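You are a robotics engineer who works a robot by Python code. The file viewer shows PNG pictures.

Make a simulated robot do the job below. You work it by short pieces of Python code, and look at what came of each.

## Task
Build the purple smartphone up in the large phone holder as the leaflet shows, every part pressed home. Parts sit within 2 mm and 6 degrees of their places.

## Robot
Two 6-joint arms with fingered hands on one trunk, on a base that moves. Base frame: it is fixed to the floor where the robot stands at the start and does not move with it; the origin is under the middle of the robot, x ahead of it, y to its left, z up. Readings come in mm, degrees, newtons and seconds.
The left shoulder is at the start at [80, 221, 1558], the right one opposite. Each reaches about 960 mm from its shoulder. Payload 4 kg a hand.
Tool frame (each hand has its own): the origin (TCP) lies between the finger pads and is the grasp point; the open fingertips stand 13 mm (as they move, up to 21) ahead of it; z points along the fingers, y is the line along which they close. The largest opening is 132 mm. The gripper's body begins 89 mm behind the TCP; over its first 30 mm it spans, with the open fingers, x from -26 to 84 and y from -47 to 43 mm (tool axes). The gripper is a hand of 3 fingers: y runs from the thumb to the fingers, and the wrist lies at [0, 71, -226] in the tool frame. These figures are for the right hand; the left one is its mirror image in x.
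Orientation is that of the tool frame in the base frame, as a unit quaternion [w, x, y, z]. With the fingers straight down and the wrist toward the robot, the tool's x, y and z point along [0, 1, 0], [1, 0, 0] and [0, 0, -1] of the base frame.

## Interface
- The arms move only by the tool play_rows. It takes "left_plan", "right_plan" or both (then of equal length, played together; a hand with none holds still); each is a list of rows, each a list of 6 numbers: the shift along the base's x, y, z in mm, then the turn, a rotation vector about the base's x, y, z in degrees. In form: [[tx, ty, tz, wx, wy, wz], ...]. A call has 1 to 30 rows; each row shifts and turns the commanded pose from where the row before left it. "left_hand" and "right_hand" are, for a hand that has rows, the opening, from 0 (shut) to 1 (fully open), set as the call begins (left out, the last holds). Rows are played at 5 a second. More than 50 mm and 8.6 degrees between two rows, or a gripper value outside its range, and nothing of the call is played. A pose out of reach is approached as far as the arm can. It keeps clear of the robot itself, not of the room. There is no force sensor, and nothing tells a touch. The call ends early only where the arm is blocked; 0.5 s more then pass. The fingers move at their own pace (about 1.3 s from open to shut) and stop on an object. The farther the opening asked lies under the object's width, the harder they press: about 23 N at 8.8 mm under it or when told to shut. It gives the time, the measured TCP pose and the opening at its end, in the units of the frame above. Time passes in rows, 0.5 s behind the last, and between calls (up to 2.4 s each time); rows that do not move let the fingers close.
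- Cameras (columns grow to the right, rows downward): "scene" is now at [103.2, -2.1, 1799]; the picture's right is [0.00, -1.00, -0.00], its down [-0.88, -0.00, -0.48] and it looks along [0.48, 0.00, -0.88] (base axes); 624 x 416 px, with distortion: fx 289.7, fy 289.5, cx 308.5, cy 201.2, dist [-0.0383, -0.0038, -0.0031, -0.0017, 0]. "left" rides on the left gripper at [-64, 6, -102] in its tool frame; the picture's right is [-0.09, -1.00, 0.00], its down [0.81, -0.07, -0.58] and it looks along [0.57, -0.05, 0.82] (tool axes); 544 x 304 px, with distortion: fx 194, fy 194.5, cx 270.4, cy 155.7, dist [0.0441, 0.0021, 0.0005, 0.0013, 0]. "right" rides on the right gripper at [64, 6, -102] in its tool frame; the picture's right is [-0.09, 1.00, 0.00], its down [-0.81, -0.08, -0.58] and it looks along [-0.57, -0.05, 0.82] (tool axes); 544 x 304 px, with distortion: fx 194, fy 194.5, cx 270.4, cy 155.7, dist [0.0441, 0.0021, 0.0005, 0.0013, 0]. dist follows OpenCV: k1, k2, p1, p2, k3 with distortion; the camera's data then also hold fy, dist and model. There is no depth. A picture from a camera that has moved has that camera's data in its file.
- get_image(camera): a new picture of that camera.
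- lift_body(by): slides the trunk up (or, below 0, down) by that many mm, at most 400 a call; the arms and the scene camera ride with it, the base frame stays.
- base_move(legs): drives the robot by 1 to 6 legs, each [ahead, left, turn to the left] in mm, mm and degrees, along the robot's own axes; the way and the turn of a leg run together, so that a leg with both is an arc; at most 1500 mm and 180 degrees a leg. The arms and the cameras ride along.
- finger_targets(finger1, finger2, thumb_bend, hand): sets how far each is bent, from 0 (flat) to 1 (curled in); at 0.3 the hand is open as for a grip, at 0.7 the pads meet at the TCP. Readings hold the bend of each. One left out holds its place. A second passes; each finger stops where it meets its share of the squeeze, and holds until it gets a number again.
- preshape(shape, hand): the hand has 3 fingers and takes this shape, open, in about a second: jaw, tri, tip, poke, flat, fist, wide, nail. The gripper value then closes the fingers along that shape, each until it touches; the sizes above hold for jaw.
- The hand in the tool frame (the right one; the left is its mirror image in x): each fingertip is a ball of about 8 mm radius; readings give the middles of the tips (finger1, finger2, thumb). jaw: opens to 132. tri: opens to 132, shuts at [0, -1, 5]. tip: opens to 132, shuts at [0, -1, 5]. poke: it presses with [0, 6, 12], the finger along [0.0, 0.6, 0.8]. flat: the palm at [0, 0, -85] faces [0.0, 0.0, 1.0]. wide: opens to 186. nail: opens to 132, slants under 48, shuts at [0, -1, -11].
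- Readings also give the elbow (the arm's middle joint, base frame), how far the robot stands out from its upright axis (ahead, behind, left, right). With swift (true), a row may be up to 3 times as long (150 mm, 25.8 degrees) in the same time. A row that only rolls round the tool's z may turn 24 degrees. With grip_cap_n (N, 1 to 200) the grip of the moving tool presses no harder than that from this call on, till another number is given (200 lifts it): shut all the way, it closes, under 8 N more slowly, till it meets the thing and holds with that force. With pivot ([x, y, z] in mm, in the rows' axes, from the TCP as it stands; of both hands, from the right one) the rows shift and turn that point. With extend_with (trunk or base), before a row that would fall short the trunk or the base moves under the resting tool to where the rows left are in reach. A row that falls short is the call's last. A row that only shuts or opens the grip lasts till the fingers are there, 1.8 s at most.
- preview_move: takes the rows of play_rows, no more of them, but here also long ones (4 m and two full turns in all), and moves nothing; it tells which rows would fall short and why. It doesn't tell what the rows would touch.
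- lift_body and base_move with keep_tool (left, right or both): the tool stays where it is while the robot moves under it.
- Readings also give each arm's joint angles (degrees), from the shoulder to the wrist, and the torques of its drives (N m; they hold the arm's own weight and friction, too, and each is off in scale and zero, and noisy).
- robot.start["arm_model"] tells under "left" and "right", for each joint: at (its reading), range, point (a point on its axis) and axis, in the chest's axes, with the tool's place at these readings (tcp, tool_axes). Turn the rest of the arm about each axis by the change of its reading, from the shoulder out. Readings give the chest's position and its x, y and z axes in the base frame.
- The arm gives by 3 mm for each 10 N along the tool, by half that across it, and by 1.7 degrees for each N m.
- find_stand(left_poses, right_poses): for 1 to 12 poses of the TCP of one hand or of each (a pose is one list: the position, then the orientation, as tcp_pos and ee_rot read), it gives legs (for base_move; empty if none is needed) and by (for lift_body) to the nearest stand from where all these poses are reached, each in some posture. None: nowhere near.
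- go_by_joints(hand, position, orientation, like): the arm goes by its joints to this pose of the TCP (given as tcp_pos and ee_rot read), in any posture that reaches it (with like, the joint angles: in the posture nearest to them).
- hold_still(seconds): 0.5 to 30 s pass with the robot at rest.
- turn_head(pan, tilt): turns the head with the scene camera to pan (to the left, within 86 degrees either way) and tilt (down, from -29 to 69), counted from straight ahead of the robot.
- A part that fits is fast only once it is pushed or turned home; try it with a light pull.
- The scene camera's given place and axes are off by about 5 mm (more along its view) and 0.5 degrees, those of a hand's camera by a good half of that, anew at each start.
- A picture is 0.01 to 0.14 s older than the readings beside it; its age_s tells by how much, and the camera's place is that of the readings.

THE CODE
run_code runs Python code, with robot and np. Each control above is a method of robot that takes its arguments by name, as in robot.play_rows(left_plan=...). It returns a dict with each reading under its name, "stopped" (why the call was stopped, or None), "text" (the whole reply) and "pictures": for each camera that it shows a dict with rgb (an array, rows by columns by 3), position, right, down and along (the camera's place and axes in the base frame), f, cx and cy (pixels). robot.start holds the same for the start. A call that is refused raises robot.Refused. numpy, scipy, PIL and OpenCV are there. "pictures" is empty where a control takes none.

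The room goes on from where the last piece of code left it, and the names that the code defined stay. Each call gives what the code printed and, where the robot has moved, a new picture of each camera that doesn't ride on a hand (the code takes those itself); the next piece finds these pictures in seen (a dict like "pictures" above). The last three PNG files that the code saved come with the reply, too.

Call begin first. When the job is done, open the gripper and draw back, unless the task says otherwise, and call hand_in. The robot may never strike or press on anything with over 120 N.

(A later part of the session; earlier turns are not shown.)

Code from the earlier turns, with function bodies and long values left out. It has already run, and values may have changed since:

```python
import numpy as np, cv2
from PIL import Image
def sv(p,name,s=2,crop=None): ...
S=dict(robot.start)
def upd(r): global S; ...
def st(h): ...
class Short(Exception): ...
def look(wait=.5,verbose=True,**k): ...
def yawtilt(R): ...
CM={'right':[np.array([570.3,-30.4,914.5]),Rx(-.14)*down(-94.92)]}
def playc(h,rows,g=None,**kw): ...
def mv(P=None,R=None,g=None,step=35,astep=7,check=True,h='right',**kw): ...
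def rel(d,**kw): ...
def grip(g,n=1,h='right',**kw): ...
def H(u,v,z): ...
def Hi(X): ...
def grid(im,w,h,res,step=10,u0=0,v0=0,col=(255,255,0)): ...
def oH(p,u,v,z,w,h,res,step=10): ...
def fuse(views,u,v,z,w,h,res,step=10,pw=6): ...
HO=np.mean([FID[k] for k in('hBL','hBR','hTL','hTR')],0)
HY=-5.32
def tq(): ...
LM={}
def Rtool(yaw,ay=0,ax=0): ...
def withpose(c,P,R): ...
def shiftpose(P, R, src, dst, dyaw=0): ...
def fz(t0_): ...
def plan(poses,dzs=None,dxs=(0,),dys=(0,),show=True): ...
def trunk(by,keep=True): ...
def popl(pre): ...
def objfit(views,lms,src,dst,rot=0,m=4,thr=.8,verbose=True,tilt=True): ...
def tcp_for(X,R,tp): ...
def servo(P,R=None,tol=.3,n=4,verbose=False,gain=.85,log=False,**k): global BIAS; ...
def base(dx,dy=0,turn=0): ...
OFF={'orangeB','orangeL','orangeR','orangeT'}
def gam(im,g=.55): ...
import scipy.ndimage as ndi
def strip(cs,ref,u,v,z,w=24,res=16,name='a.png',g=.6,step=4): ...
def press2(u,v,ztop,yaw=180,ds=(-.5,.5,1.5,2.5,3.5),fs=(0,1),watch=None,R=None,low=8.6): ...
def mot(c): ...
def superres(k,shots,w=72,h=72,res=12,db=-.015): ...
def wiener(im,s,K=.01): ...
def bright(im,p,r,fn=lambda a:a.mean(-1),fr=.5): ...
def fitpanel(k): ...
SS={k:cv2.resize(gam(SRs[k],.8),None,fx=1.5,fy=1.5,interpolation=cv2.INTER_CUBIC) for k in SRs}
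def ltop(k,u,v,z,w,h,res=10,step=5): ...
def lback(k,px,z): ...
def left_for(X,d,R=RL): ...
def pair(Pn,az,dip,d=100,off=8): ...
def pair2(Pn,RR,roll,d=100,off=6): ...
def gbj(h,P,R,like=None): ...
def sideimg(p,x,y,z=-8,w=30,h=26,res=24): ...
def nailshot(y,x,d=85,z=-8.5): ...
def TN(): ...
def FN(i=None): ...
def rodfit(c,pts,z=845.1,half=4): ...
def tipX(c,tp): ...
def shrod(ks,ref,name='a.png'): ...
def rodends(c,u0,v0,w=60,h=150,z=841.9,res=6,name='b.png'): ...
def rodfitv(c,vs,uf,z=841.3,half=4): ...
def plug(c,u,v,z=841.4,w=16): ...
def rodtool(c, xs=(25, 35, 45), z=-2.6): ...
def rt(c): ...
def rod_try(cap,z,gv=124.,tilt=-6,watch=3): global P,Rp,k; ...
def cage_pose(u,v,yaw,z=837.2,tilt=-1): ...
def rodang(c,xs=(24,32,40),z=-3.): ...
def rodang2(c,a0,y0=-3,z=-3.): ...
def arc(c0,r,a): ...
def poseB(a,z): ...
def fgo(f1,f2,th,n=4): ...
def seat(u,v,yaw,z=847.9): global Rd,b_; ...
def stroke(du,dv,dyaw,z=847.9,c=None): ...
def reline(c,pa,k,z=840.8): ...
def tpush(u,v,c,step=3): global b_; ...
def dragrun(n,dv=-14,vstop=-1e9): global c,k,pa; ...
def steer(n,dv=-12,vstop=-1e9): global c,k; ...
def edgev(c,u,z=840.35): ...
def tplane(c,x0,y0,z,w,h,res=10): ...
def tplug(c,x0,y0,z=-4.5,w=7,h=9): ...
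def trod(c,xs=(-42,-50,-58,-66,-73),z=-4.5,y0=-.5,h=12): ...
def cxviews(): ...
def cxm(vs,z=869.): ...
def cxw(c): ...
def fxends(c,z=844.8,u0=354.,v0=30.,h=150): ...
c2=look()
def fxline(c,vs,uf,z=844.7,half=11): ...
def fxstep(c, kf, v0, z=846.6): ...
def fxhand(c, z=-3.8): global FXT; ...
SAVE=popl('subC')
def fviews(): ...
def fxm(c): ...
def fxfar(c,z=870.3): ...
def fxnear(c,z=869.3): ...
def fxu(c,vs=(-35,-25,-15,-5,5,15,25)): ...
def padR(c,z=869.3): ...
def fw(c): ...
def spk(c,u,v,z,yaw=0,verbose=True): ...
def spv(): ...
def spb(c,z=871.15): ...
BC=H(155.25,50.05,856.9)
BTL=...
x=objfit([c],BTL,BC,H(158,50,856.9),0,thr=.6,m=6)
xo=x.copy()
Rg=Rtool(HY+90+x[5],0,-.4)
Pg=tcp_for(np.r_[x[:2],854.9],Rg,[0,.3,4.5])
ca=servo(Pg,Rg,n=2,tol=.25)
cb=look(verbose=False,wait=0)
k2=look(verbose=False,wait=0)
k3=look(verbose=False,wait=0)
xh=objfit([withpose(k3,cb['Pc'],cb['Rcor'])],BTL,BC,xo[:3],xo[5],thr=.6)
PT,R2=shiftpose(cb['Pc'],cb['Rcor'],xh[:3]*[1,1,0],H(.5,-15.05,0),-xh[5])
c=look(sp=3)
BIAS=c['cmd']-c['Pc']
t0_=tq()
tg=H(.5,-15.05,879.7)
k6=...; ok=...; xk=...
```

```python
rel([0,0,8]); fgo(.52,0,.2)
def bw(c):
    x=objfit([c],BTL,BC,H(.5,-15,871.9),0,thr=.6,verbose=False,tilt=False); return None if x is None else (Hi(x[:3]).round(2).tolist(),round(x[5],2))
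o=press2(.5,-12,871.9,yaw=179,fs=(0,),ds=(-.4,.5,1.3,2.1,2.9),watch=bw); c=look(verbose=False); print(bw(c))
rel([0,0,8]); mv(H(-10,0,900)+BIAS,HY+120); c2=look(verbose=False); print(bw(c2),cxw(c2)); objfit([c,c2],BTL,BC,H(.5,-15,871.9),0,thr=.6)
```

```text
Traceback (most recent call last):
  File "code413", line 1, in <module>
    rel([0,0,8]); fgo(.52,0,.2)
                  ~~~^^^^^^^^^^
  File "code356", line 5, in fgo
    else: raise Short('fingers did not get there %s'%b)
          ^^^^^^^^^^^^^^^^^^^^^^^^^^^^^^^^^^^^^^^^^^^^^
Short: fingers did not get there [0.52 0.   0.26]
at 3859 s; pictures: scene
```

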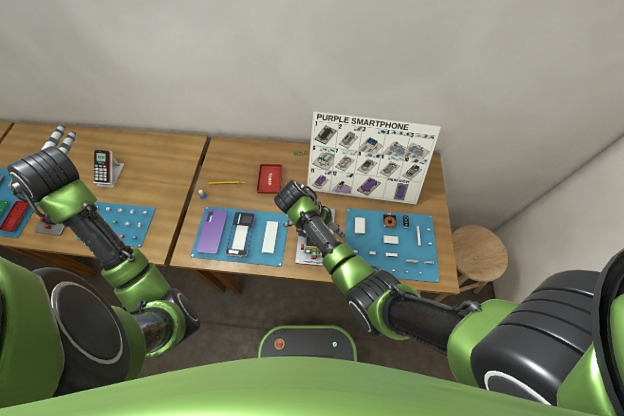

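```python
playc('right',[[0.]*6],grip_cap_n=200); print(S['right_fingertips'])
try: fgo(.52,0,.12)
except Short as e: print(e,S['right_fingertips'])
assert S['right_fingertips'][2][2]<1
def bw(c):
    x=objfit([c],BTL,BC,H(.5,-15,871.9),0,thr=.6,verbose=False,tilt=False); return None if x is None else (Hi(x[:3]).round(2).tolist(),round(float(x[5]),2))
mv(H(-10,20,903)+BIAS,HY+150)
o=press2(.5,-12,871.9,yaw=179,fs=(0,),ds=(-.4,.5,1.3,2.1,2.9),watch=bw); c=look(verbose=False); print(bw(c))
rel([0,0,8]); mv(H(-10,0,900)+BIAS,HY+120); c2=look(verbose=False); print(bw(c2),cxw(c2)); objfit([c,c2],BTL,BC,H(.5,-15,871.9),0,thr=.6)
```

```text
[[12.0, 37.4, 5.3], [-11.7, 102.8, -12.8], [0.1, -85.4, -1.0]]
fingers did not get there [0.52 0.   0.17] [[12.0, 37.4, 5.3], [-11.7, 102.8, -12.8], [0.2, -93.7, -5.6]]
servo [-10.78, 25.06, 894.13] [179.11, 0.38, 0.34] err [ 0.55  0.01 -0.33] n 14 bias [-0.9 -3.  -0.9]
servo [-10.99, 25.73, 887.71] [179.1, -0.28, 0.01] err [-0.14 -0.13  0.09] n 12 bias [-1.2 -3.  -0.2]
 d -0.4 [-0.3   0.12  1.34] 13 F -0.5 [[12.0, 37.4, 5.3]] ([1.24, -14.75, 872.28], -0.08)
 d 0.5 [-0.2  -0.01  0.82] 14 F -1.7 [[12.0, 37.4, 5.3]] ([1.27, -14.79, 872.31], -0.08)
 d 1.3 [ 0.41  0.08 -0.04] 13 F -0.6 [[12.0, 37.4, 5.3]] ([1.33, -14.75, 872.32], -0.06)
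 d 2.1 [ 0.36 -0.26 -0.32] 13 F 1.7 [[12.0, 37.4, 5.3]] ([0.9, -14.85, 872.36], -0.1)
 d 2.9 [-0.05 -0.69 -0.65] 13 F -0.7 [[12.0, 37.4, 5.3]] ([0.52, -14.92, 872.39], -0.09)
([0.55, -14.84, 872.3], 0.0)
([0.29, -14.95, 871.84], -0.09) [[-32.95, -62.95], [-33.45, 32.65]]
objfit n 9 centre [  0.39 -14.9  872.02] rot(u,v,z) [-0.55  0.14  0.12] rms 0.1
at 3881 s; pictures: scene
```

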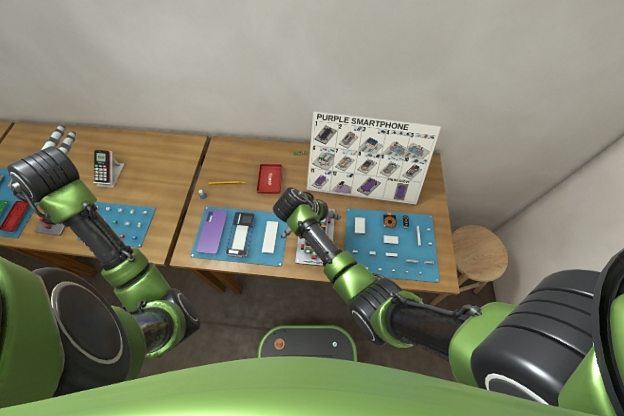

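```python
o=press2(.3,-12,871.9,yaw=179,fs=(0,),ds=(1,2.5,3.5,4.3),watch=bw); rel([0,0,10]); mv(H(-10,0,900)+BIAS,HY+120); c2=look(verbose=False); print(bw(c2))
x=H(.27,-14.95,871.9)
for k_,L in BTL.items(): LM['bt'+k_]=dict(X=L['X']-BC+x,w=L['w'],h=L['h'],t=L['t'],s=.2)
mv(H(150,-40,905),HY+140,step=20); base(0,-150); VR=[]
for u,v,y,z in ((305,-58,178,885),(365,-58,178,885),(345,-35,110,887),(400,-35,110,887)):
    mv(H(u,v,z)+BIAS,HY+y,step=20); c=look(verbose=False,sp=3); BIAS=c['cmd']-c['Pc']; VR.append(c); print(c['nfid'],Hi(c['position']).round(),S['right_joint angles'])
Image.fromarray(np.vstack([np.hstack([grid(gam(oH(VR[i],335,-67,855.15,52,24,14,0),.8),52,24,14,4,335,-67),grid(gam(oH(VR[i+1],393,-67,855.15,44,24,14,0),.8),44,24,14,4,393,-67)]) for i in (0,2)])).save('a.png')
Image.fromarray(SS['9'].astype(np.uint8)[250:1100,250:1050]).save('b.png'); sv(VR[2],'c.png',2)
```

```text
servo [-11.41, 25.25, 893.19] [179.15, 0.34, 0.27] err [ 0.31 -0.4   0.61] n 14 bias [-1.  -3.6 -0.7]
servo [-11.1, 26.17, 887.41] [179.16, -0.18, -0.17] err [-0.57 -0.    0.39] n 12 bias [-1.4 -3.8 -0.3]
 d 1.0 [ 0.25 -0.47  0.1 ] 13 F 3.0 [[12.0, 37.4, 5.3]] ([0.51, -14.92, 872.36], -0.1)
 d 2.5 [ 0.26 -0.79 -0.27] 13 F 4.5 [[12.0, 37.4, 5.3]] ([0.51, -14.86, 872.3], -0.08)
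 d 3.5 [ 0.18 -0.86  0.09] 13 F 7.3 [[12.0, 37.3, 5.9]] ([0.51, -14.87, 872.3], -0.08)
 d 4.3 [ 0.15 -0.68 -0.89] 13 F 8.7 [[11.7, 38.2, 4.8]] ([0.52, -14.89, 872.34], -0.07)
([0.28, -14.95, 871.77], -0.11)
base [131.8 -10.6   0.1] -> [133.5, -158.7, 0.2]
7 [367. -67. 985.] [-11.4, -18.7, 0.0, 102.3, -16.7, -46.2, -153.6]
9 [426. -68. 986.] [2.1, -20.5, 0.0, 103.7, -5.1, -43.3, -172.2]
10 [360. -94. 988.] [-11.9, -7.7, 0.0, 93.3, -40.2, -84.8, -89.0]
8 [415. -95. 988.] [-2.3, -9.7, 0.0, 95.2, -39.9, -78.6, -96.4]
at 3910 s; pictures: scene, a.png, b.png, c.png
```

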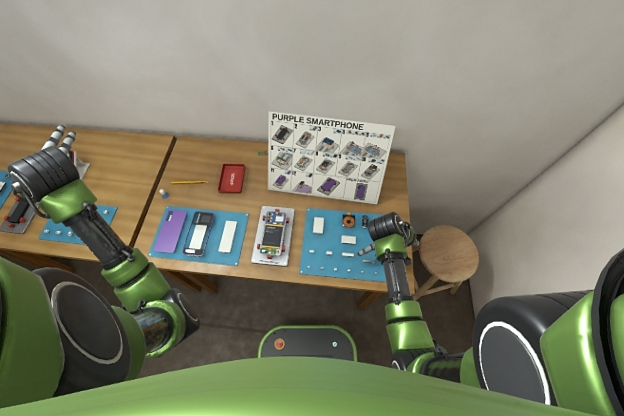

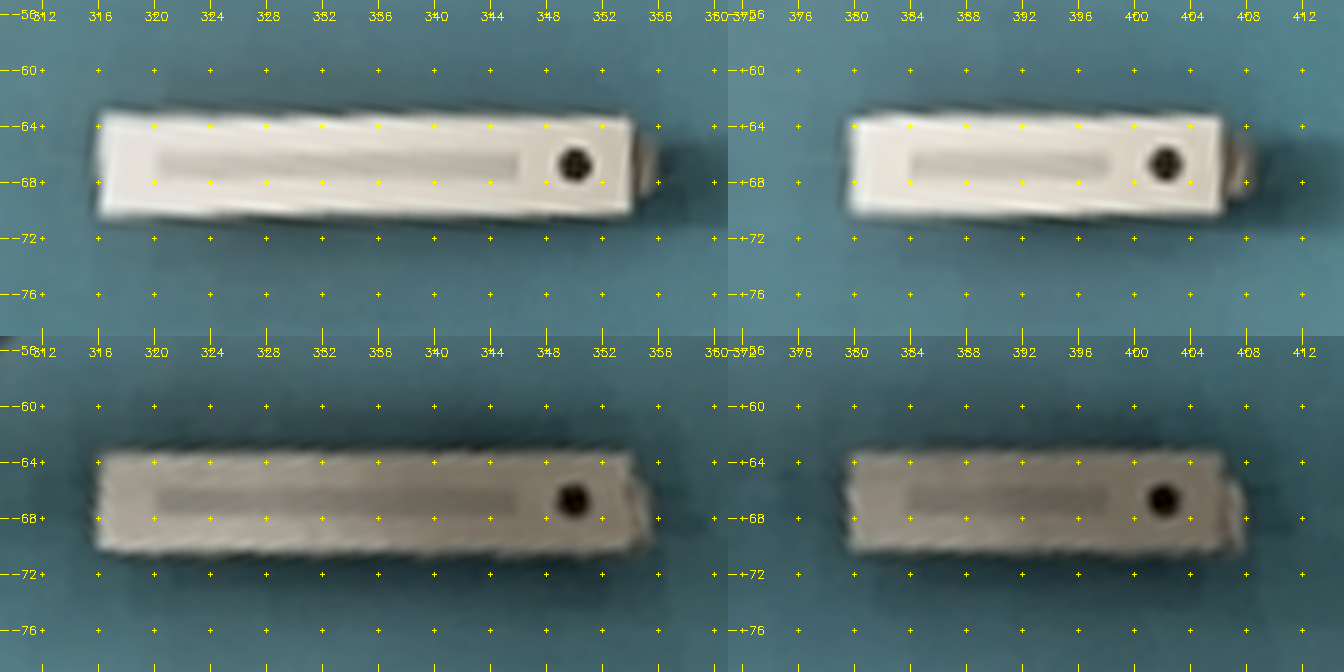

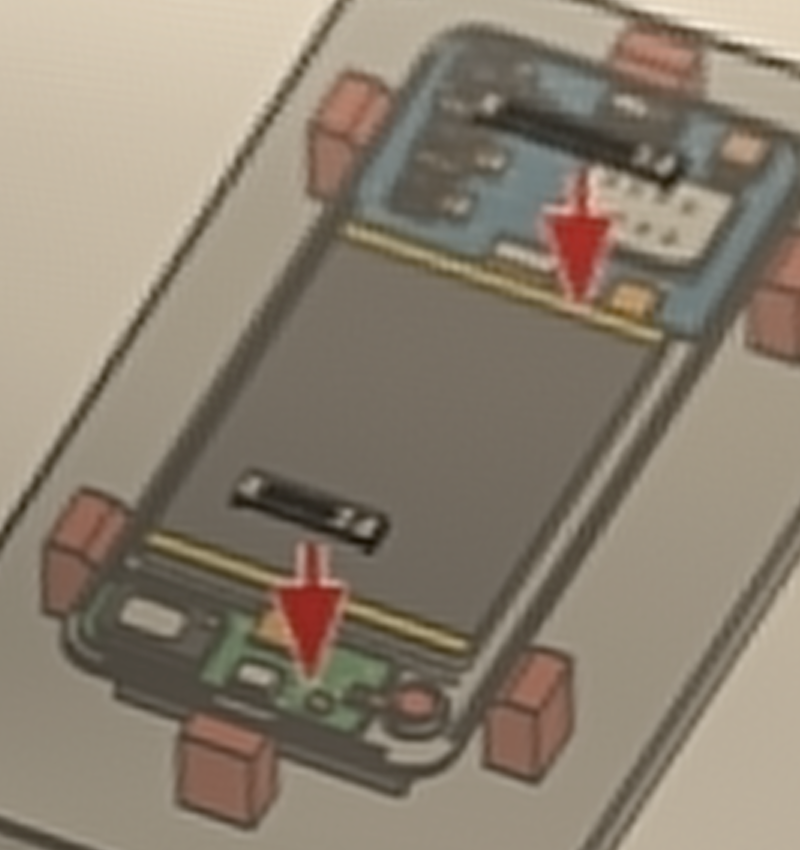

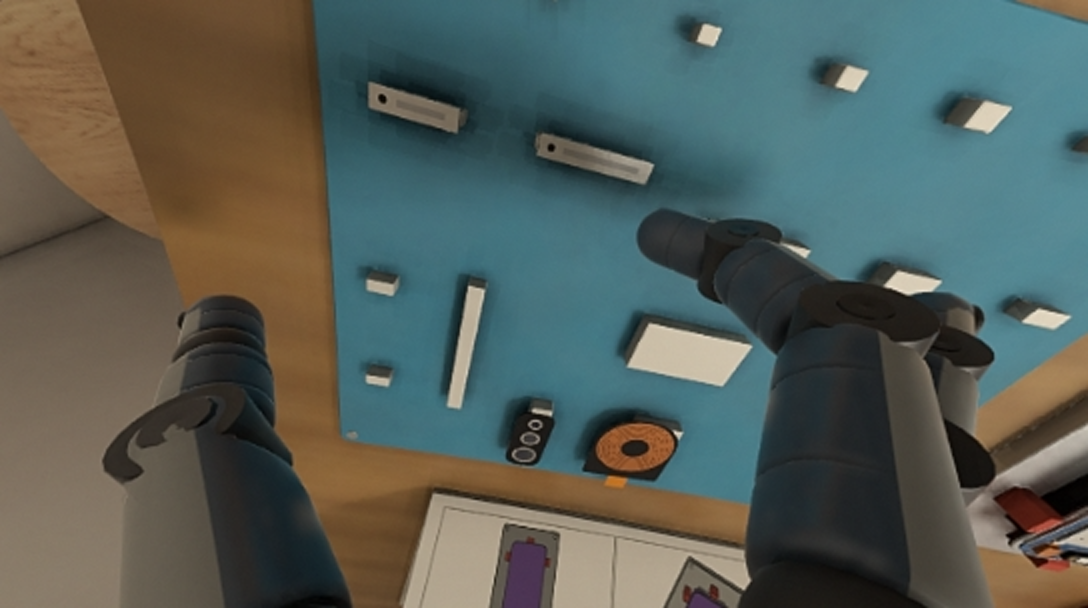

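```python
import inspect
print(list(LM)); st('right'); print(S['robot x, y, heading'])
Image.fromarray(fuse(VR,362,-67,855.15,110,36,10,5)).save('a.png')
Image.fromarray(fuse(VR,330,0,852.4,230,260,4,20)).save('b.png')
```

```text
['txt1', 'txt2', 'mid1', 'frS1', 'frS2', 'frS3', 'frS4', 'frR', 'coil', 'lens1', 'lens2', 'ris1', 'ris2', 'ris3', 'ris4', 'brL', 'brS', 'bdDots2', 'shL', 'shR', 'fcam', 'earp', 'motor', 'bta', 'btb', 'btc', 'btd', 'bte', 'btf']
right t 3910.1 [ 547.5 -432.2  886.2] rv [ -0.3   0.1 104.7] gap 116.7 J [-2.3, -9.7, 0.0, 95.2, -39.9, -78.6, -96.4] chestz 1554.2
[133.5, -158.5, 0.2]
at 3910 s; pictures: a.png, b.png
```

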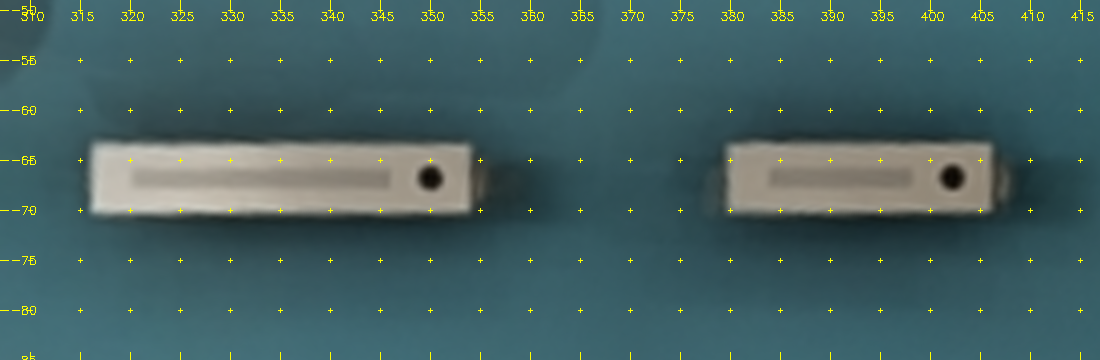

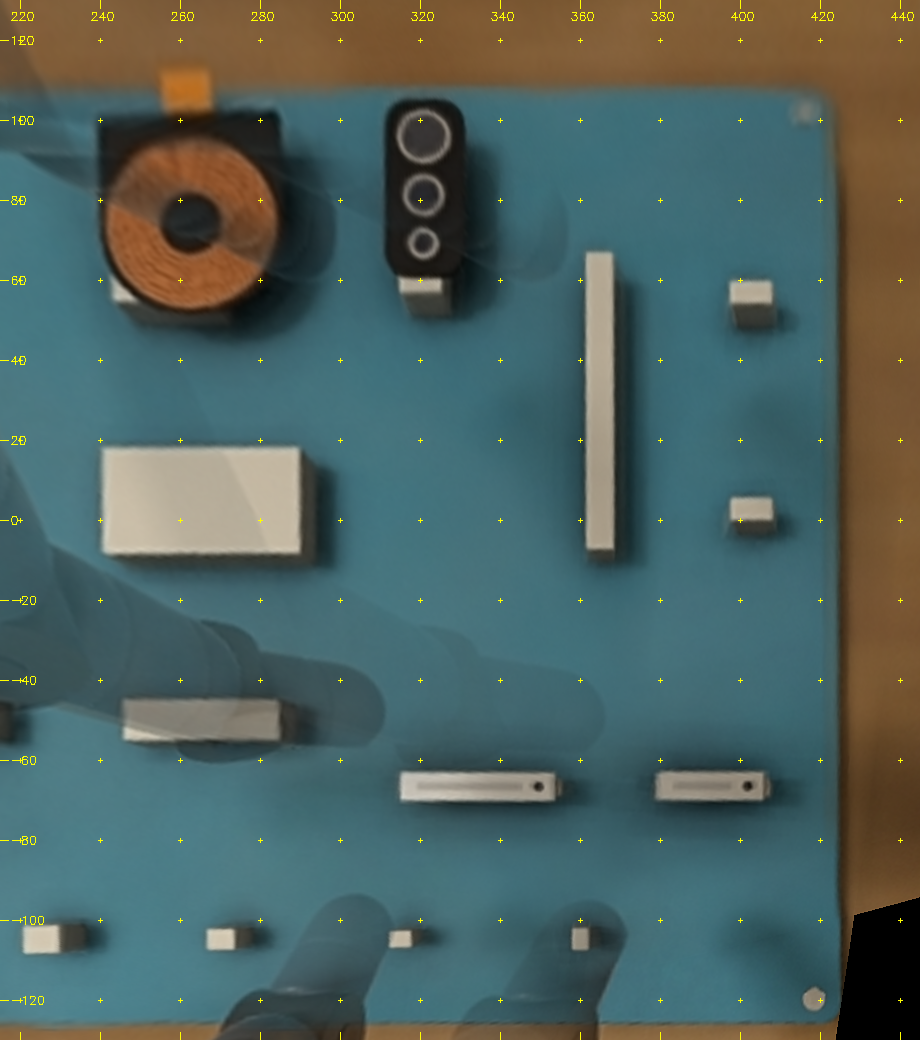

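```python
Image.fromarray(SS['9']).save('a.png'); Image.fromarray(SS['10']).save('b.png')
import linecache
ks=[k for k in linecache.cache if k.startswith('code')]
ks.sort(key=lambda k:int(k[4:]))
print(ks[-3:])
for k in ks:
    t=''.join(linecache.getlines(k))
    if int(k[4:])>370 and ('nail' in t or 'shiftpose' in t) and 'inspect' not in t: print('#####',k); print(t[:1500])
```

```text
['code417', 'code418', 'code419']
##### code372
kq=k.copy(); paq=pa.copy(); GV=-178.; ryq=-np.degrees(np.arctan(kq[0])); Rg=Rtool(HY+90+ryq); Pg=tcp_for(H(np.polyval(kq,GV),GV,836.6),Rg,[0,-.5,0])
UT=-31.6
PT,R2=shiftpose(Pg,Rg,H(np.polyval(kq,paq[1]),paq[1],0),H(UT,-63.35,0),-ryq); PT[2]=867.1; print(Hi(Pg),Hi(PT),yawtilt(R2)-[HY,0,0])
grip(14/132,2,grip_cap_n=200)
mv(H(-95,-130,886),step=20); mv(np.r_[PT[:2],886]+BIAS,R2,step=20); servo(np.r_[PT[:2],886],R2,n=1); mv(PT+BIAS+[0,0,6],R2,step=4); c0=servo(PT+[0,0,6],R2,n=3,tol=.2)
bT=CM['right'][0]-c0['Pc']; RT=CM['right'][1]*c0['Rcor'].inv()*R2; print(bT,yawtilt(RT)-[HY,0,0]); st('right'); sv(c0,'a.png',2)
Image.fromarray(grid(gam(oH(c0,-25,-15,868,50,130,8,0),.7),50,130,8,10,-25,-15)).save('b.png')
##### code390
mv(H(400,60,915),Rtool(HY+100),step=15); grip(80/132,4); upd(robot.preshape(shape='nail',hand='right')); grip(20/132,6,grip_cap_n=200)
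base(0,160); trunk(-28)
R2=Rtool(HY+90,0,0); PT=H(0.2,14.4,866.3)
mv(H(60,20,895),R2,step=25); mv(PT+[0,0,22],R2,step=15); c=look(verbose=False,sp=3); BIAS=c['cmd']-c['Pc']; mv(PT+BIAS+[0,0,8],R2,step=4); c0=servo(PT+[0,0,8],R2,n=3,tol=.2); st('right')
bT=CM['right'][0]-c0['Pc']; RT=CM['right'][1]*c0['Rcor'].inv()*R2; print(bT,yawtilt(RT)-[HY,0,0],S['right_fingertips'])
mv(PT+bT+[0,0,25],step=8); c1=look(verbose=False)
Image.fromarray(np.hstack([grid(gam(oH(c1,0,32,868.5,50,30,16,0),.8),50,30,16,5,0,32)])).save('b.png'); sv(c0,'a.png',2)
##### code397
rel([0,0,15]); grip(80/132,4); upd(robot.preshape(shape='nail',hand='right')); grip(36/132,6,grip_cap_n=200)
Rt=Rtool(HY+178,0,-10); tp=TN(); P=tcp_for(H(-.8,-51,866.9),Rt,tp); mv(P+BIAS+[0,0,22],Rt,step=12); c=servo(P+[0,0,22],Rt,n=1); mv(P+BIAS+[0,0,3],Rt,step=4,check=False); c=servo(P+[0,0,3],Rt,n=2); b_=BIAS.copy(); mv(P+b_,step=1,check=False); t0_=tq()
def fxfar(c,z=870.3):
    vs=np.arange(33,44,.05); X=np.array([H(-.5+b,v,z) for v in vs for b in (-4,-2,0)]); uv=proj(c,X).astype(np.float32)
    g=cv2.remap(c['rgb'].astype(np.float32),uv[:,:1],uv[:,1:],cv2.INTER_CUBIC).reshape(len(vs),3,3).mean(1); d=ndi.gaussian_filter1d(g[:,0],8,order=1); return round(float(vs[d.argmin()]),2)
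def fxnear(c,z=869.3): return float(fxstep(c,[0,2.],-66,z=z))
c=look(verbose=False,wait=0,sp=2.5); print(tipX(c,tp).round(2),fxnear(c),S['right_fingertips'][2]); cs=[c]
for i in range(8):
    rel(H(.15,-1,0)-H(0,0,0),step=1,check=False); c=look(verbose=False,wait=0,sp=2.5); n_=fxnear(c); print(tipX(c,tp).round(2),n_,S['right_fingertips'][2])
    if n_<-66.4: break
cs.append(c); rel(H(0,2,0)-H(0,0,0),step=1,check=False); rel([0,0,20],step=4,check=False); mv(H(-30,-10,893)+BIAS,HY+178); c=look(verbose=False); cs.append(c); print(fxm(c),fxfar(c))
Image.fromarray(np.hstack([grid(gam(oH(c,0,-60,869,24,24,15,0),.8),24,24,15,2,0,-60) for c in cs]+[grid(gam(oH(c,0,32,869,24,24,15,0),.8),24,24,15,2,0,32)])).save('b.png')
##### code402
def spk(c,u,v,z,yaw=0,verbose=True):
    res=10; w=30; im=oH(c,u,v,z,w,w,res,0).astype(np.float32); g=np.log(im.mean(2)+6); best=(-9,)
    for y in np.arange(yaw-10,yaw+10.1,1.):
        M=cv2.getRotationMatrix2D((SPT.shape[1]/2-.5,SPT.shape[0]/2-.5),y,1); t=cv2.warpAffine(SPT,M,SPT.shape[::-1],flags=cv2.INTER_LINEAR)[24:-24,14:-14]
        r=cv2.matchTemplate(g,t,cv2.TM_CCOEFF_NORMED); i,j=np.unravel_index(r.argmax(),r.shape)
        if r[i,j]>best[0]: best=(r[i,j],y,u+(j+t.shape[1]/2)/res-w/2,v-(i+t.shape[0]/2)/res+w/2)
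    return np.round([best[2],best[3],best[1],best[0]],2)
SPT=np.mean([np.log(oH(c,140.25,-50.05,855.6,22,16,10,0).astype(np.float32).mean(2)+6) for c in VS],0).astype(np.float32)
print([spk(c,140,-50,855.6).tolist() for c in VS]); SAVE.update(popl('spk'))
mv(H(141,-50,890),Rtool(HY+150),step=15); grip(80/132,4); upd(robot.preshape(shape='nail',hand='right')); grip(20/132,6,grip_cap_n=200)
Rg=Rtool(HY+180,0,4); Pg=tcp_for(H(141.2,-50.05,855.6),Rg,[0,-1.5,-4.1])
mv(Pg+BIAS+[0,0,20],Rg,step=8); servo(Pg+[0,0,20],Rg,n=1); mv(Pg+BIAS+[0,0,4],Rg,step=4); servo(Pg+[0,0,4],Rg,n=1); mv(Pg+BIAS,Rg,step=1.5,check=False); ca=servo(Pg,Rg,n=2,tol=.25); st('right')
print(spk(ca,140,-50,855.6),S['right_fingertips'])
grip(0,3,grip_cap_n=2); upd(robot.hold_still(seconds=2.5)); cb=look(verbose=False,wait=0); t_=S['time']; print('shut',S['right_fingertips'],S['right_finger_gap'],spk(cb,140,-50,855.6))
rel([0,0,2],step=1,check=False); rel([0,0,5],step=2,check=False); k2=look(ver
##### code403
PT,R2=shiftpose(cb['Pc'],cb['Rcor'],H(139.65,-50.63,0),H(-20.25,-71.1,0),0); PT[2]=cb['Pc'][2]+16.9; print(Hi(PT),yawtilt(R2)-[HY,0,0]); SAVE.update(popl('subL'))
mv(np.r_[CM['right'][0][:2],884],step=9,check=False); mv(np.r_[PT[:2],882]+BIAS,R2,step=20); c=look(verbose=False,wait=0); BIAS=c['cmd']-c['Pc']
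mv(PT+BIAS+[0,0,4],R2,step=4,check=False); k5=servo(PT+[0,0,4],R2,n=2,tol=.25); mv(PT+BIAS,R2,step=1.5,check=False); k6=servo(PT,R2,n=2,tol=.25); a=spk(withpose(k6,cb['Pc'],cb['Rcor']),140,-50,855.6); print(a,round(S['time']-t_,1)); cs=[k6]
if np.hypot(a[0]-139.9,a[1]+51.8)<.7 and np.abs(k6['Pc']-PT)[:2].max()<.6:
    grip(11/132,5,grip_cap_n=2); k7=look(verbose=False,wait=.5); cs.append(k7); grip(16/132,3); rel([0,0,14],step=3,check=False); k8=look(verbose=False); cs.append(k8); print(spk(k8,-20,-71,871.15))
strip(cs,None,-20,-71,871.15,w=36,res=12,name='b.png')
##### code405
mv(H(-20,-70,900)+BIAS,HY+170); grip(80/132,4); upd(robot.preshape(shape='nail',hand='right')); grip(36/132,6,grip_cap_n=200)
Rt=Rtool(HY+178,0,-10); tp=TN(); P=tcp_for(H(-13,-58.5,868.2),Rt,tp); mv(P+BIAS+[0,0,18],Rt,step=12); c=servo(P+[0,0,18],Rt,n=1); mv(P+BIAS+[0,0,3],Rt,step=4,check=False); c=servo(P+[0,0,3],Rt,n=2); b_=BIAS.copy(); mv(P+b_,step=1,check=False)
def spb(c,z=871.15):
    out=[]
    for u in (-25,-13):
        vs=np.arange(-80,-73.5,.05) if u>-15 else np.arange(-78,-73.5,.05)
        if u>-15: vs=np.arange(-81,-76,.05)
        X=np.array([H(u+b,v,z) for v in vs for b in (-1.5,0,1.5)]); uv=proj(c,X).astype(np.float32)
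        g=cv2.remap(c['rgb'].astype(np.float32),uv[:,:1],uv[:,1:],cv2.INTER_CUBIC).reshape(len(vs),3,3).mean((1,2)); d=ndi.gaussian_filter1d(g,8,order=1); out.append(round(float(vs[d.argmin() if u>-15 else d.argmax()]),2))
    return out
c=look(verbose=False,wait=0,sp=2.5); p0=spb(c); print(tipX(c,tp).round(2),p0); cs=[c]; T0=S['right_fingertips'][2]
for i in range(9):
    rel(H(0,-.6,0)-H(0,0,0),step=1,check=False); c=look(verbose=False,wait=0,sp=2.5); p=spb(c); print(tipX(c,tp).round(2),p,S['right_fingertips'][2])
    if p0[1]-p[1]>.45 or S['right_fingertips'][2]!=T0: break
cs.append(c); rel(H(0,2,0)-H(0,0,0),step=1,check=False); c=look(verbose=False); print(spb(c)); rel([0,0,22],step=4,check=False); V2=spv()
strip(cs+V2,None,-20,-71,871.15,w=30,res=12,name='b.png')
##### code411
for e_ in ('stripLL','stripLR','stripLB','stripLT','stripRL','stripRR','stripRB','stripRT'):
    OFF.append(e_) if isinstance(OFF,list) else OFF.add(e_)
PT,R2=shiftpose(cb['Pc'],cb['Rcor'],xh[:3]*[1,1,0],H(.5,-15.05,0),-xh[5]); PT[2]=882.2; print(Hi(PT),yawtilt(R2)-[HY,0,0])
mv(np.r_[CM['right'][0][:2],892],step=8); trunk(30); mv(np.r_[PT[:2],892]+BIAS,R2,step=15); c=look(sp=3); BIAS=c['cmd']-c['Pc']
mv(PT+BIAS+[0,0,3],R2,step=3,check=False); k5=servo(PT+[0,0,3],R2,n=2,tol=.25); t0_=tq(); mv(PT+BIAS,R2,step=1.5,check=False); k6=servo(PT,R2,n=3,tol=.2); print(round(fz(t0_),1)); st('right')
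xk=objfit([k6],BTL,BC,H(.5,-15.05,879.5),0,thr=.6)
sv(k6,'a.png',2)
at 3910 s; pictures: a.png, b.png
```

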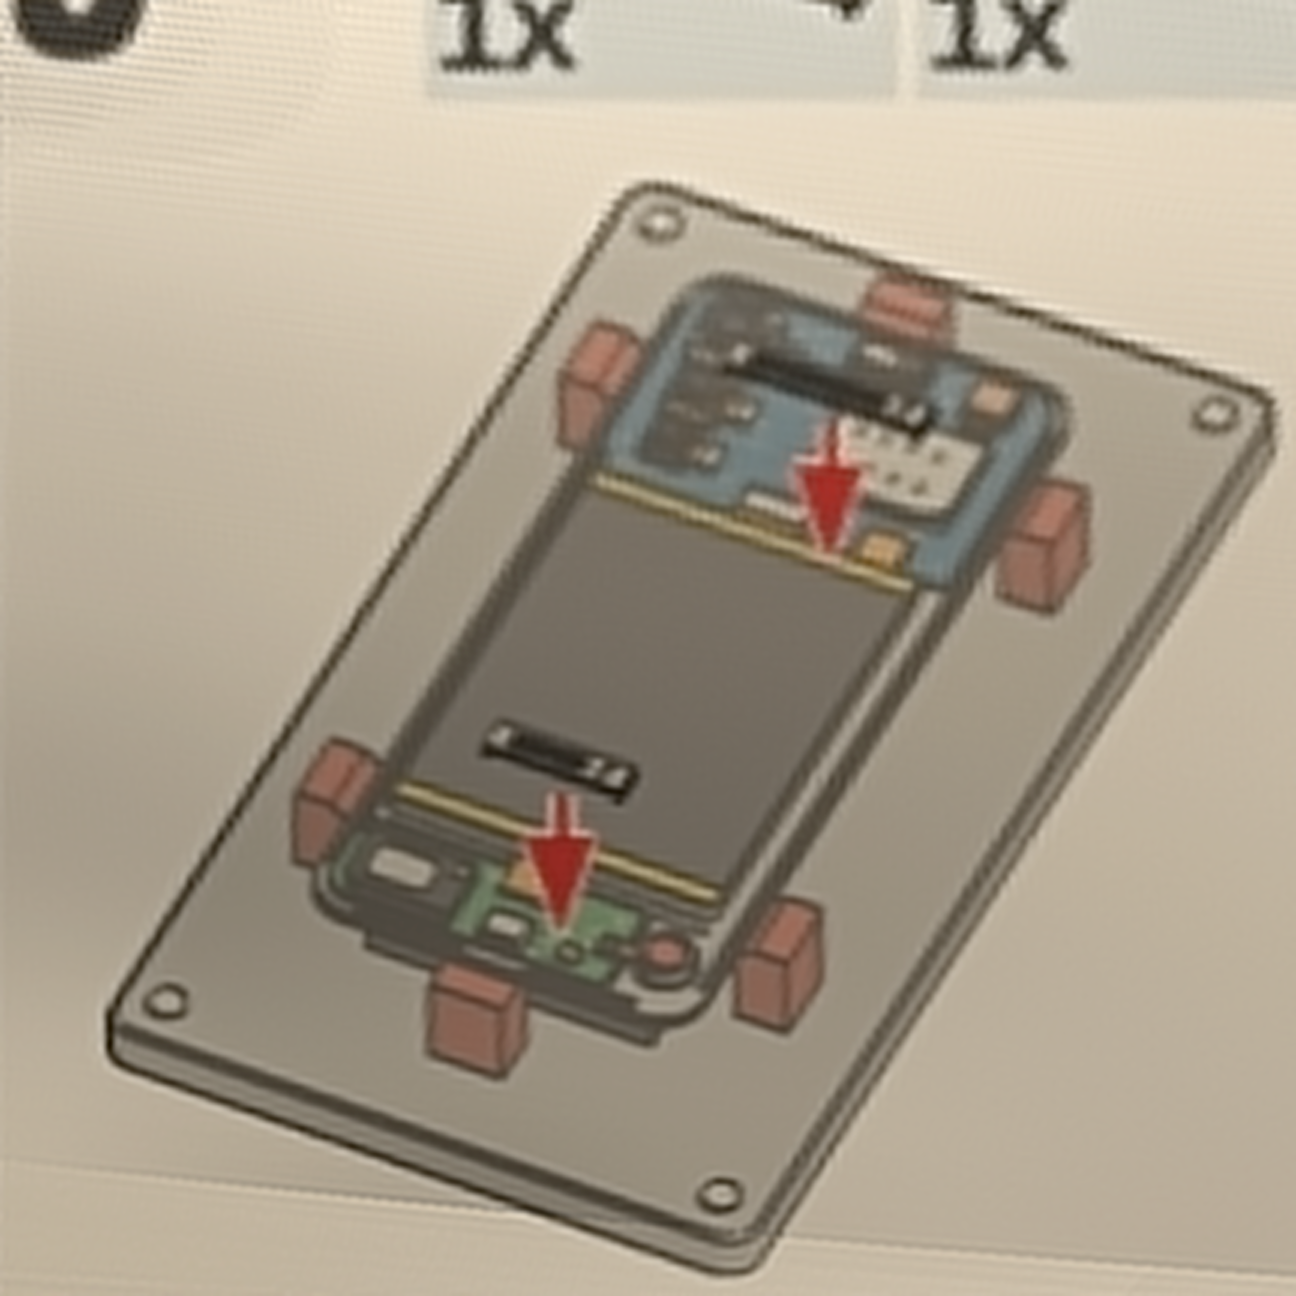

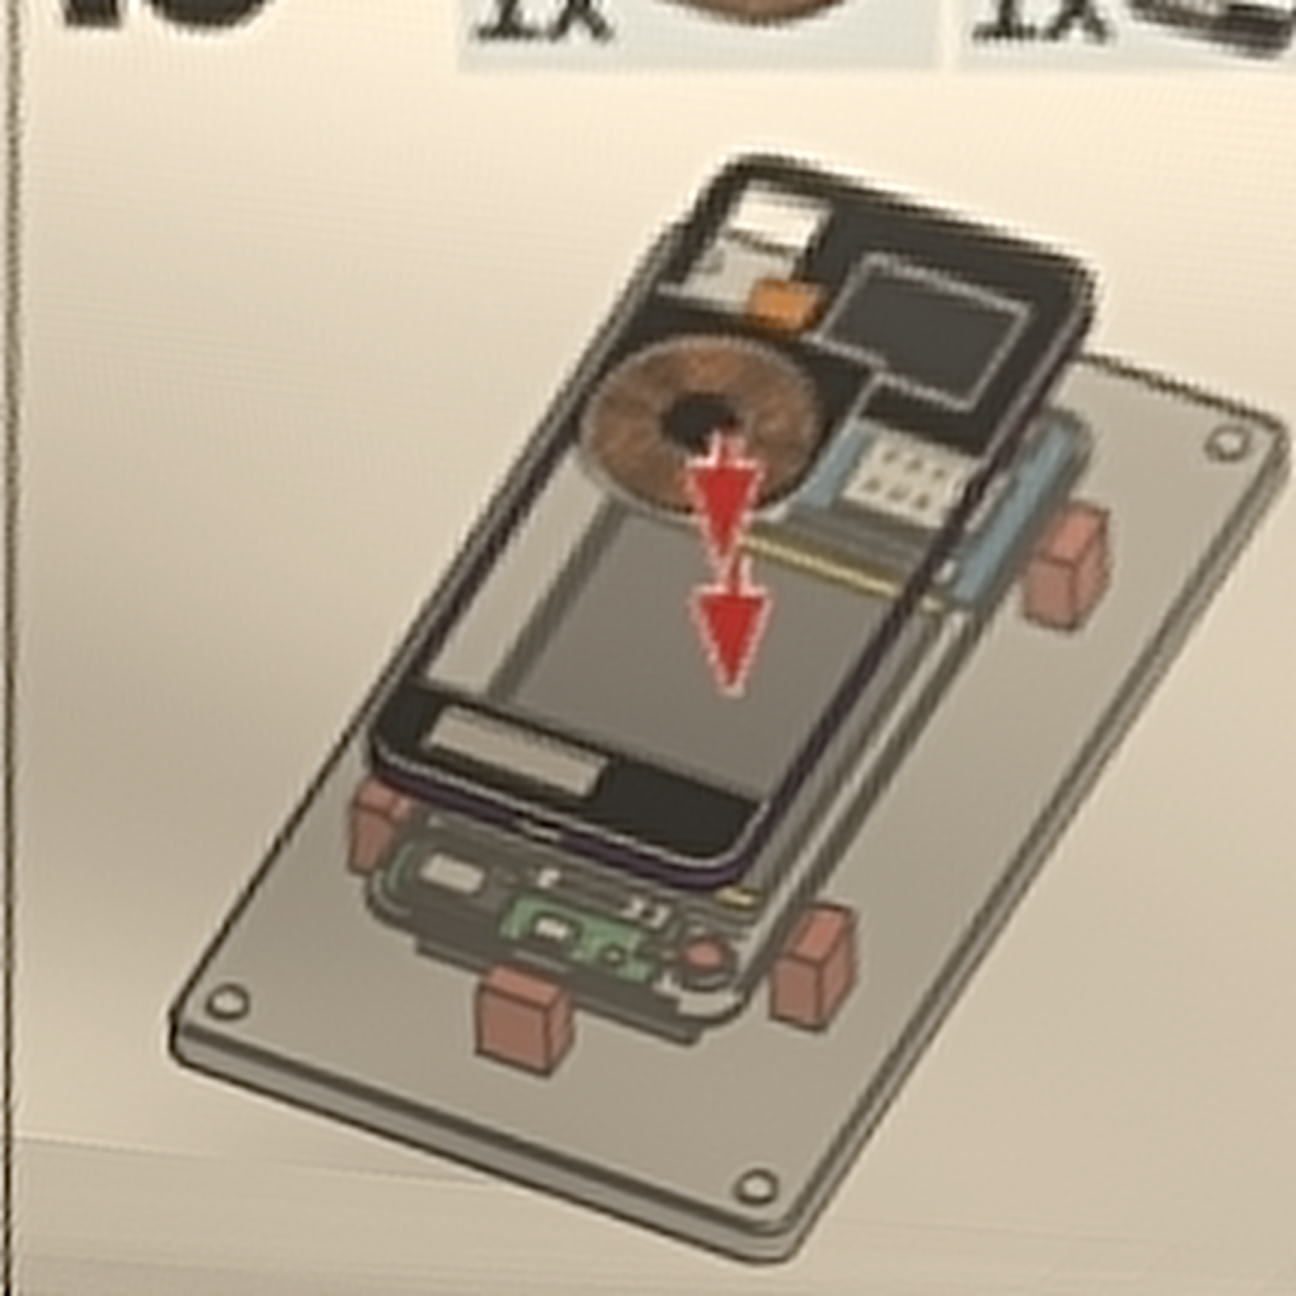

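```python
print(HO,HY)
Ra=Rtool(HY+180,0,4)
pk=[(H(393,-66.8,851),Ra),(H(393,-66.8,885),Ra)]; pl=[(H(5.2,-64.6,870),Ra),(H(5.2,-64.6,890),Ra)]
pk2=[(H(335,-66.8,851),Ra),(H(335,-66.8,885),Ra)]; pl2=[(H(9.6,35,870),Ra),(H(9.6,35,890),Ra)]
for dx in (-60,0,40):
  for dy in (-140,-100,-60,0,60):
    print(dx,dy,[plan(p,dxs=(dx,),dys=(dy,),dzs=(30,0,-30,-60),show=False)[:2] for p in (pk,pl,pk2,pl2)])
```

```text
[619.78708294 -35.98244017 851.48932415] -5.32
-60 -140 [(np.float64(31.9), 30), (np.float64(12.8), -60), (np.float64(43.3), 30), (-70.5, -60)]
-60 -100 [(np.float64(21.2), 30), (np.float64(28.9), -60), (np.float64(35.4), 30), (-51.6, -60)]
-60 -60 [(np.float64(8.5), 30), (np.float64(39.8), -60), (np.float64(25.8), 30), (np.float64(18.0), -60)]
-60 0 [(-64.2, 30), (np.float64(51.9), -60), (np.float64(7.5), 30), (np.float64(34.4), -60)]
-60 60 [(-87.6, 30), (np.float64(49.8), -30), (-65.0, 30), (np.float64(40.4), -60)]
0 -140 [(np.float64(39.4), 30), (np.float64(27.9), -60), (np.float64(50.5), 30), (np.float64(3.6), -60)]
0 -100 [(np.float64(27.3), 30), (np.float64(39.8), -60), (np.float64(42.8), 30), (np.float64(23.7), -60)]
0 -60 [(np.float64(11.2), 30), (np.float64(49.1), -60), (np.float64(32.3), 30), (np.float64(35.2), -60)]
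0 0 [(-65.6, 30), (np.float64(56.4), -60), (np.float64(9.9), 30), (np.float64(47.6), -60)]
0 60 [(-91.3, 30), (np.float64(56.8), 0), (-66.5, 30), (np.float64(46.0), -30)]
40 -140 [(np.float64(46.4), 30), (np.float64(34.2), -60), (np.float64(56.8), 30), (np.float64(19.7), -60)]
40 -100 [(np.float64(33.5), 30), (np.float64(45.1), -60), (np.float64(49.6), 30), (np.float64(33.2), -60)]
40 -60 [(np.float64(14.4), 30), (np.float64(53.8), -60), (np.float64(38.8), 30), (np.float64(43.1), -60)]
40 0 [(-66.6, 30), (np.float64(59.5), -60), (np.float64(12.7), 30), (np.float64(51.3), -60)]
40 60 [(-93.9, 30), (np.float64(61.2), 0), (-67.5, 30), (np.float64(50.4), 0)]
at 3910 s; pictures: none, as the robot has not moved
```

```python
print([plan(p,dxs=(0,),dys=(-100,),dzs=(0,),show=False)[:2] for p in (pk,pl,pk2,pl2)])
mv(H(390,-55,905),Rtool(HY+120),step=15); base(0,-100)
mv(H(393,-66,895),Rtool(HY+150),step=20); grip(80/132,4); upd(robot.preshape(shape='nail',hand='right')); grip(16/132,6,grip_cap_n=200)
BRS=np.mean([np.log(oH(c,393.0,-66.8,855.15,34,14,10,0).astype(np.float32).mean(2)+6) for c in VR],0).astype(np.float32)
BRL=np.mean([np.log(oH(c,335.1,-66.8,855.15,46,14,10,0).astype(np.float32).mean(2)+6) for c in VR],0).astype(np.float32)
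Rg=Rtool(HY+180,0,4); Pg=tcp_for(H(393.0,-66.8,855.15),Rg,[0,-1.6,-4.0])
mv(Pg+BIAS+[0,0,25],Rg,step=8); c1=servo(Pg+[0,0,25],Rg,n=1,verbose=True); st('right'); mv(Pg+BIAS+[0,0,7],Rg,step=4); c2=servo(Pg+[0,0,7],Rg,n=1,verbose=True)
print(S['right_fingertips'])
sv(c2,'a.png',2); strip([c1,c2],None,393,-66.8,855.15,w=40,res=12,name='b.png')
```

```text
[(np.float64(24.3), 0), (np.float64(22.1), 0), (np.float64(39.2), 0), (-54.9, 0)]
base [ 133.4 -158.5    0.2] -> [134.8, -257.0, 0.2]
loc {'rTR': 0.78, 'rBR': 0.27, 'ris2': 0.18, 'ris3': 0.42, 'ris4': 0.4, 'brL': 0.2, 'brS': 0.26} {'matRB': (5, 0.0), 'matRT': (4, -0.06)} d [ 0.65  0.3   0.23 -0.    0.15  0.08] sig [0.12 0.17 0.19 0.1  0.07 0.06]
loc {'rTR': 1.05, 'rBR': 0.36, 'ris2': 0.12, 'ris3': 0.31, 'ris4': 0.3, 'brL': 0.27, 'brS': 0.15} {'matRB': (5, -0.06), 'matRT': (4, -0.05)} d [ 0.23  0.78 -0.46  0.02  0.35  0.13] sig [0.12 0.17 0.19 0.1  0.07 0.07]
servo [392.14, -68.26, 875.69] [180.11, -0.31, -3.74] err [ 0.07 -0.87  0.36] n 8 bias [-0.5 -0.9  0.1]
right t 3925.5 [ 515.  -420.   876.1] rv [ -6.2   0.  174.5] gap 16.2 J [-16.3, -22.6, 0.0, 102.6, -23.2, -40.4, -145.7] chestz 1553.7
loc {'rBR': 0.42, 'ris1': 0.03, 'ris2': 0.14, 'ris3': 0.61, 'ris4': 0.2, 'brL': 0.12, 'brS': 0.23} {'matRB': (6, -0.0), 'matRT': (3, -0.06)} d [ 0.07 -0.02  0.46  0.04  0.2   0.11] sig [0.1  0.12 0.16 0.08 0.06 0.05]
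loc {'rBR': 0.36, 'ris1': 0.02, 'ris2': 0.08, 'ris3': 0.45, 'ris4': 0.11, 'brL': 0.32, 'brS': 0.27} {'matRB': (6, -0.01), 'matRT': (3, -0.01)} d [-0.04  0.1   0.36  0.05  0.28  0.15] sig [0.11 0.12 0.16 0.08 0.06 0.05]
servo [392.94, -68.09, 858.27] [180.13, -0.29, -3.78] err [-0.03 -0.05 -0.22] n 8 bias [-0.6 -0.9 -0.7]
[[12.1, 16.0, -11.2], [-11.8, 16.4, -11.2], [-0.6, -16.2, -12.2]]
at 3928 s; pictures: scene, a.png, b.png
```

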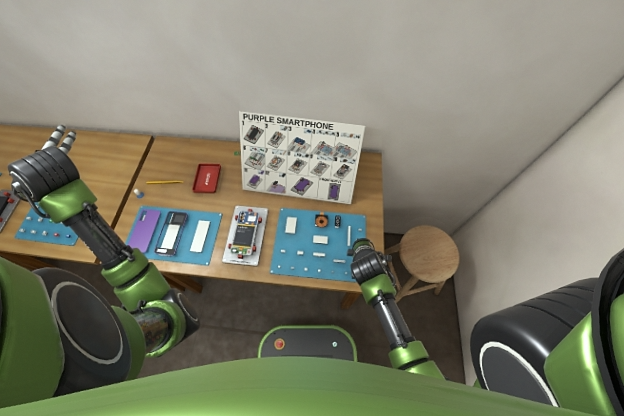

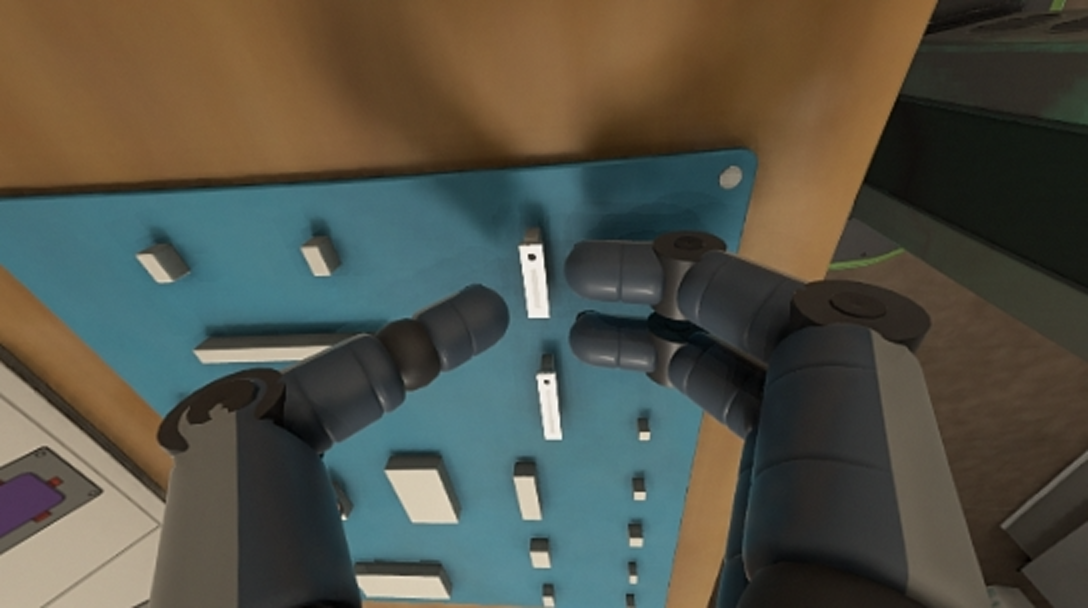

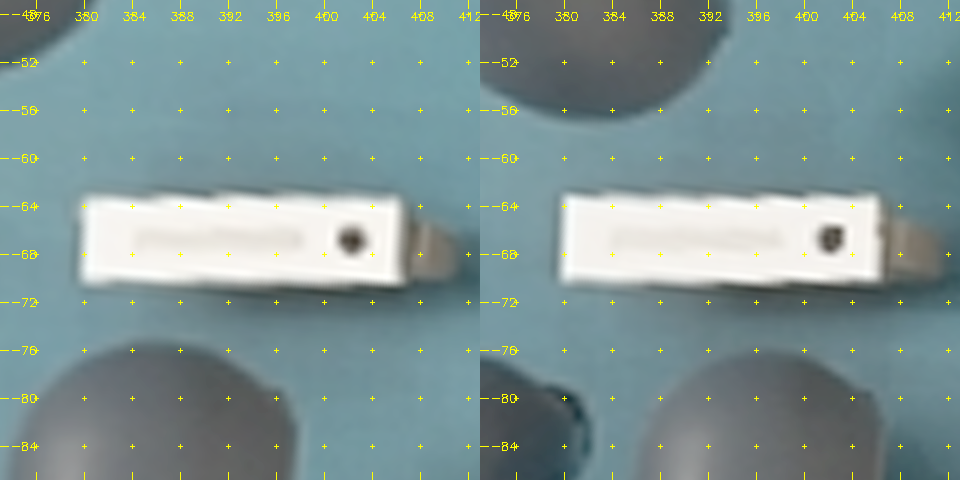

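```python
def brk(c,u,v,z,L=26.6,rng=3.):
    # bright plate 7 wide: returns centre u (from hole), v, yaw, width, ends
    res=10; w=L+14; h=7+2*rng+2; g=oH(c,u,v,z,w,h,res,0).astype(np.float32).mean(2); g=np.log(g+20)
    us=np.arange(-L/2+2.5,L/2-2.4,1.); top=[];bot=[]
    for a in us:
        x=int((a+w/2)*res); p=g[:,x-4:x+5].mean(1); d=ndi.gaussian_filter1d(p,4,order=1); n=len(p)
        sc=d[:n-70]-d[70:]; i=int(sc.argmax()); i0=max(i-8,0)+int(d[max(i-8,0):i+9].argmax()); i1=i+62+int(d[i+62:i+79].argmin())
        top.append(h/2-(i0+.5)/res); bot.append(h/2-(i1+.5)/res)
    top=np.array(top);bot=np.array(bot); m=(top+bot)/2
    from scipy.stats import theilslopes
    k=theilslopes(m,us); s=k[0]; b=np.median(m-s*us)
    xs=np.arange(-w/2+.5,w/2-.5,.1); pr=np.mean([ndi.map_coordinates(g,[(h/2-(b+s*xs+o))*res-.5,(xs+w/2)*res-.5],order=1) for o in (-2.4,-2,2,2.4)],0); d=ndi.gaussian_filter1d(pr,4,order=1); n=int(L*10)
    i=int((d[:-n]-d[n:]).argmax()); e0=xs[max(i-8,0)+int(d[max(i-8,0):i+9].argmax())]; e1=xs[i+n-8+int(d[i+n-8:i+n+9].argmin())]
    pr=ndi.map_coordinates(ndi.gaussian_filter(g,5),[(h/2-(b+s*xs))*res-.5,(xs+w/2)*res-.5],order=1); mk=(xs>L/2-4.1-2.5)&(xs<L/2-4.1+2.5); hu=xs[mk][pr[mk].argmin()]
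    return dict(u=round(u+hu-(L/2-4.1),2),ue=round(u+(e0+e1)/2,2),v=round(v+b,2),yaw=round(np.degrees(np.arctan(s)),1),w=round(np.median(top-bot),2),L=round(e1-e0,1))
def pb(d): return {k:float(x) for k,x in d.items()}
print([pb(brk(c,393,-66.8,855.15)) for c in VR+[c1,c2]])
mv(Pg+BIAS+[0,0,2],Rg,step=2,check=False); servo(Pg+[0,0,2],Rg,n=1); mv(Pg+BIAS,Rg,step=1.5,check=False); ca=servo(Pg,Rg,n=2,tol=.2); print(pb(brk(ca,393,-66.8,855.15)))
SAVE.update(popl('brS'))
grip(0,3,grip_cap_n=2); upd(robot.hold_still(seconds=2.5)); cb=look(verbose=False,wait=0); t_=S['time']; print('shut',S['right_fingertips'],S['right_finger_gap'],pb(brk(cb,393,-66.8,855.15)))
rel([0,0,2],step=1,check=False); rel([0,0,4],step=2,check=False); k2=look(verbose=False); print(S['right_fingertips'],pb(brk(withpose(k2,cb['Pc'],cb['Rcor']),393,-66.8,855.15)))
strip([ca,cb,k2],cb,393,-66.8,855.15,w=40,res=10,name='b.png',g=1); sv(k2,'a.png',4,(180,80,360,220))
```

```text
[{'u': 390.5, 'ue': 389.8, 'v': -62.45, 'yaw': 0.0, 'w': 6.2, 'L': 25.8}, {'u': 393.1, 'ue': 392.95, 'v': -66.8, 'yaw': -0.0, 'w': 7.1, 'L': 26.5}, {'u': 393.0, 'ue': 392.9, 'v': -66.9, 'yaw': 0.4, 'w': 7.3, 'L': 26.8}, {'u': 392.9, 'ue': 392.9, 'v': -66.85, 'yaw': 0.0, 'w': 7.1, 'L': 26.4}, {'u': 393.1, 'ue': 393.1, 'v': -66.82, 'yaw': -0.3, 'w': 7.25, 'L': 26.6}, {'u': 393.1, 'ue': 393.05, 'v': -66.78, 'yaw': -0.2, 'w': 7.2, 'L': 26.5}]
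servo [393.37, -68.27, 852.96] [180.16, -0.33, -3.77] err [0.19 0.35 0.09] n 8 bias [-0.4 -0.4 -0.5]
servo [392.67, -67.82, 851.54] [180.15, -0.31, -3.79] err [-0.33 -0.3  -0.49] n 8 bias [-0.5 -1.1 -0.2]
{'u': 393.1, 'ue': 393.0, 'v': -66.8, 'yaw': 0.0, 'w': 7.1, 'L': 26.6}
shut [[11.8, 5.2, -10.3], [-12.1, 5.3, -10.4], [0.1, -6.7, -12.9]] 0.2 {'u': 395.4, 'ue': 395.75, 'v': -68.29, 'yaw': -9.9, 'w': 6.2, 'L': 27.1}
[[11.8, 5.2, -10.3], [-12.1, 5.3, -10.4], [0.1, -6.7, -12.9]] {'u': 395.4, 'ue': 399.15, 'v': -68.54, 'yaw': -9.7, 'w': 6.85, 'L': 26.3}
at 3941 s; pictures: scene, b.png, a.png
```

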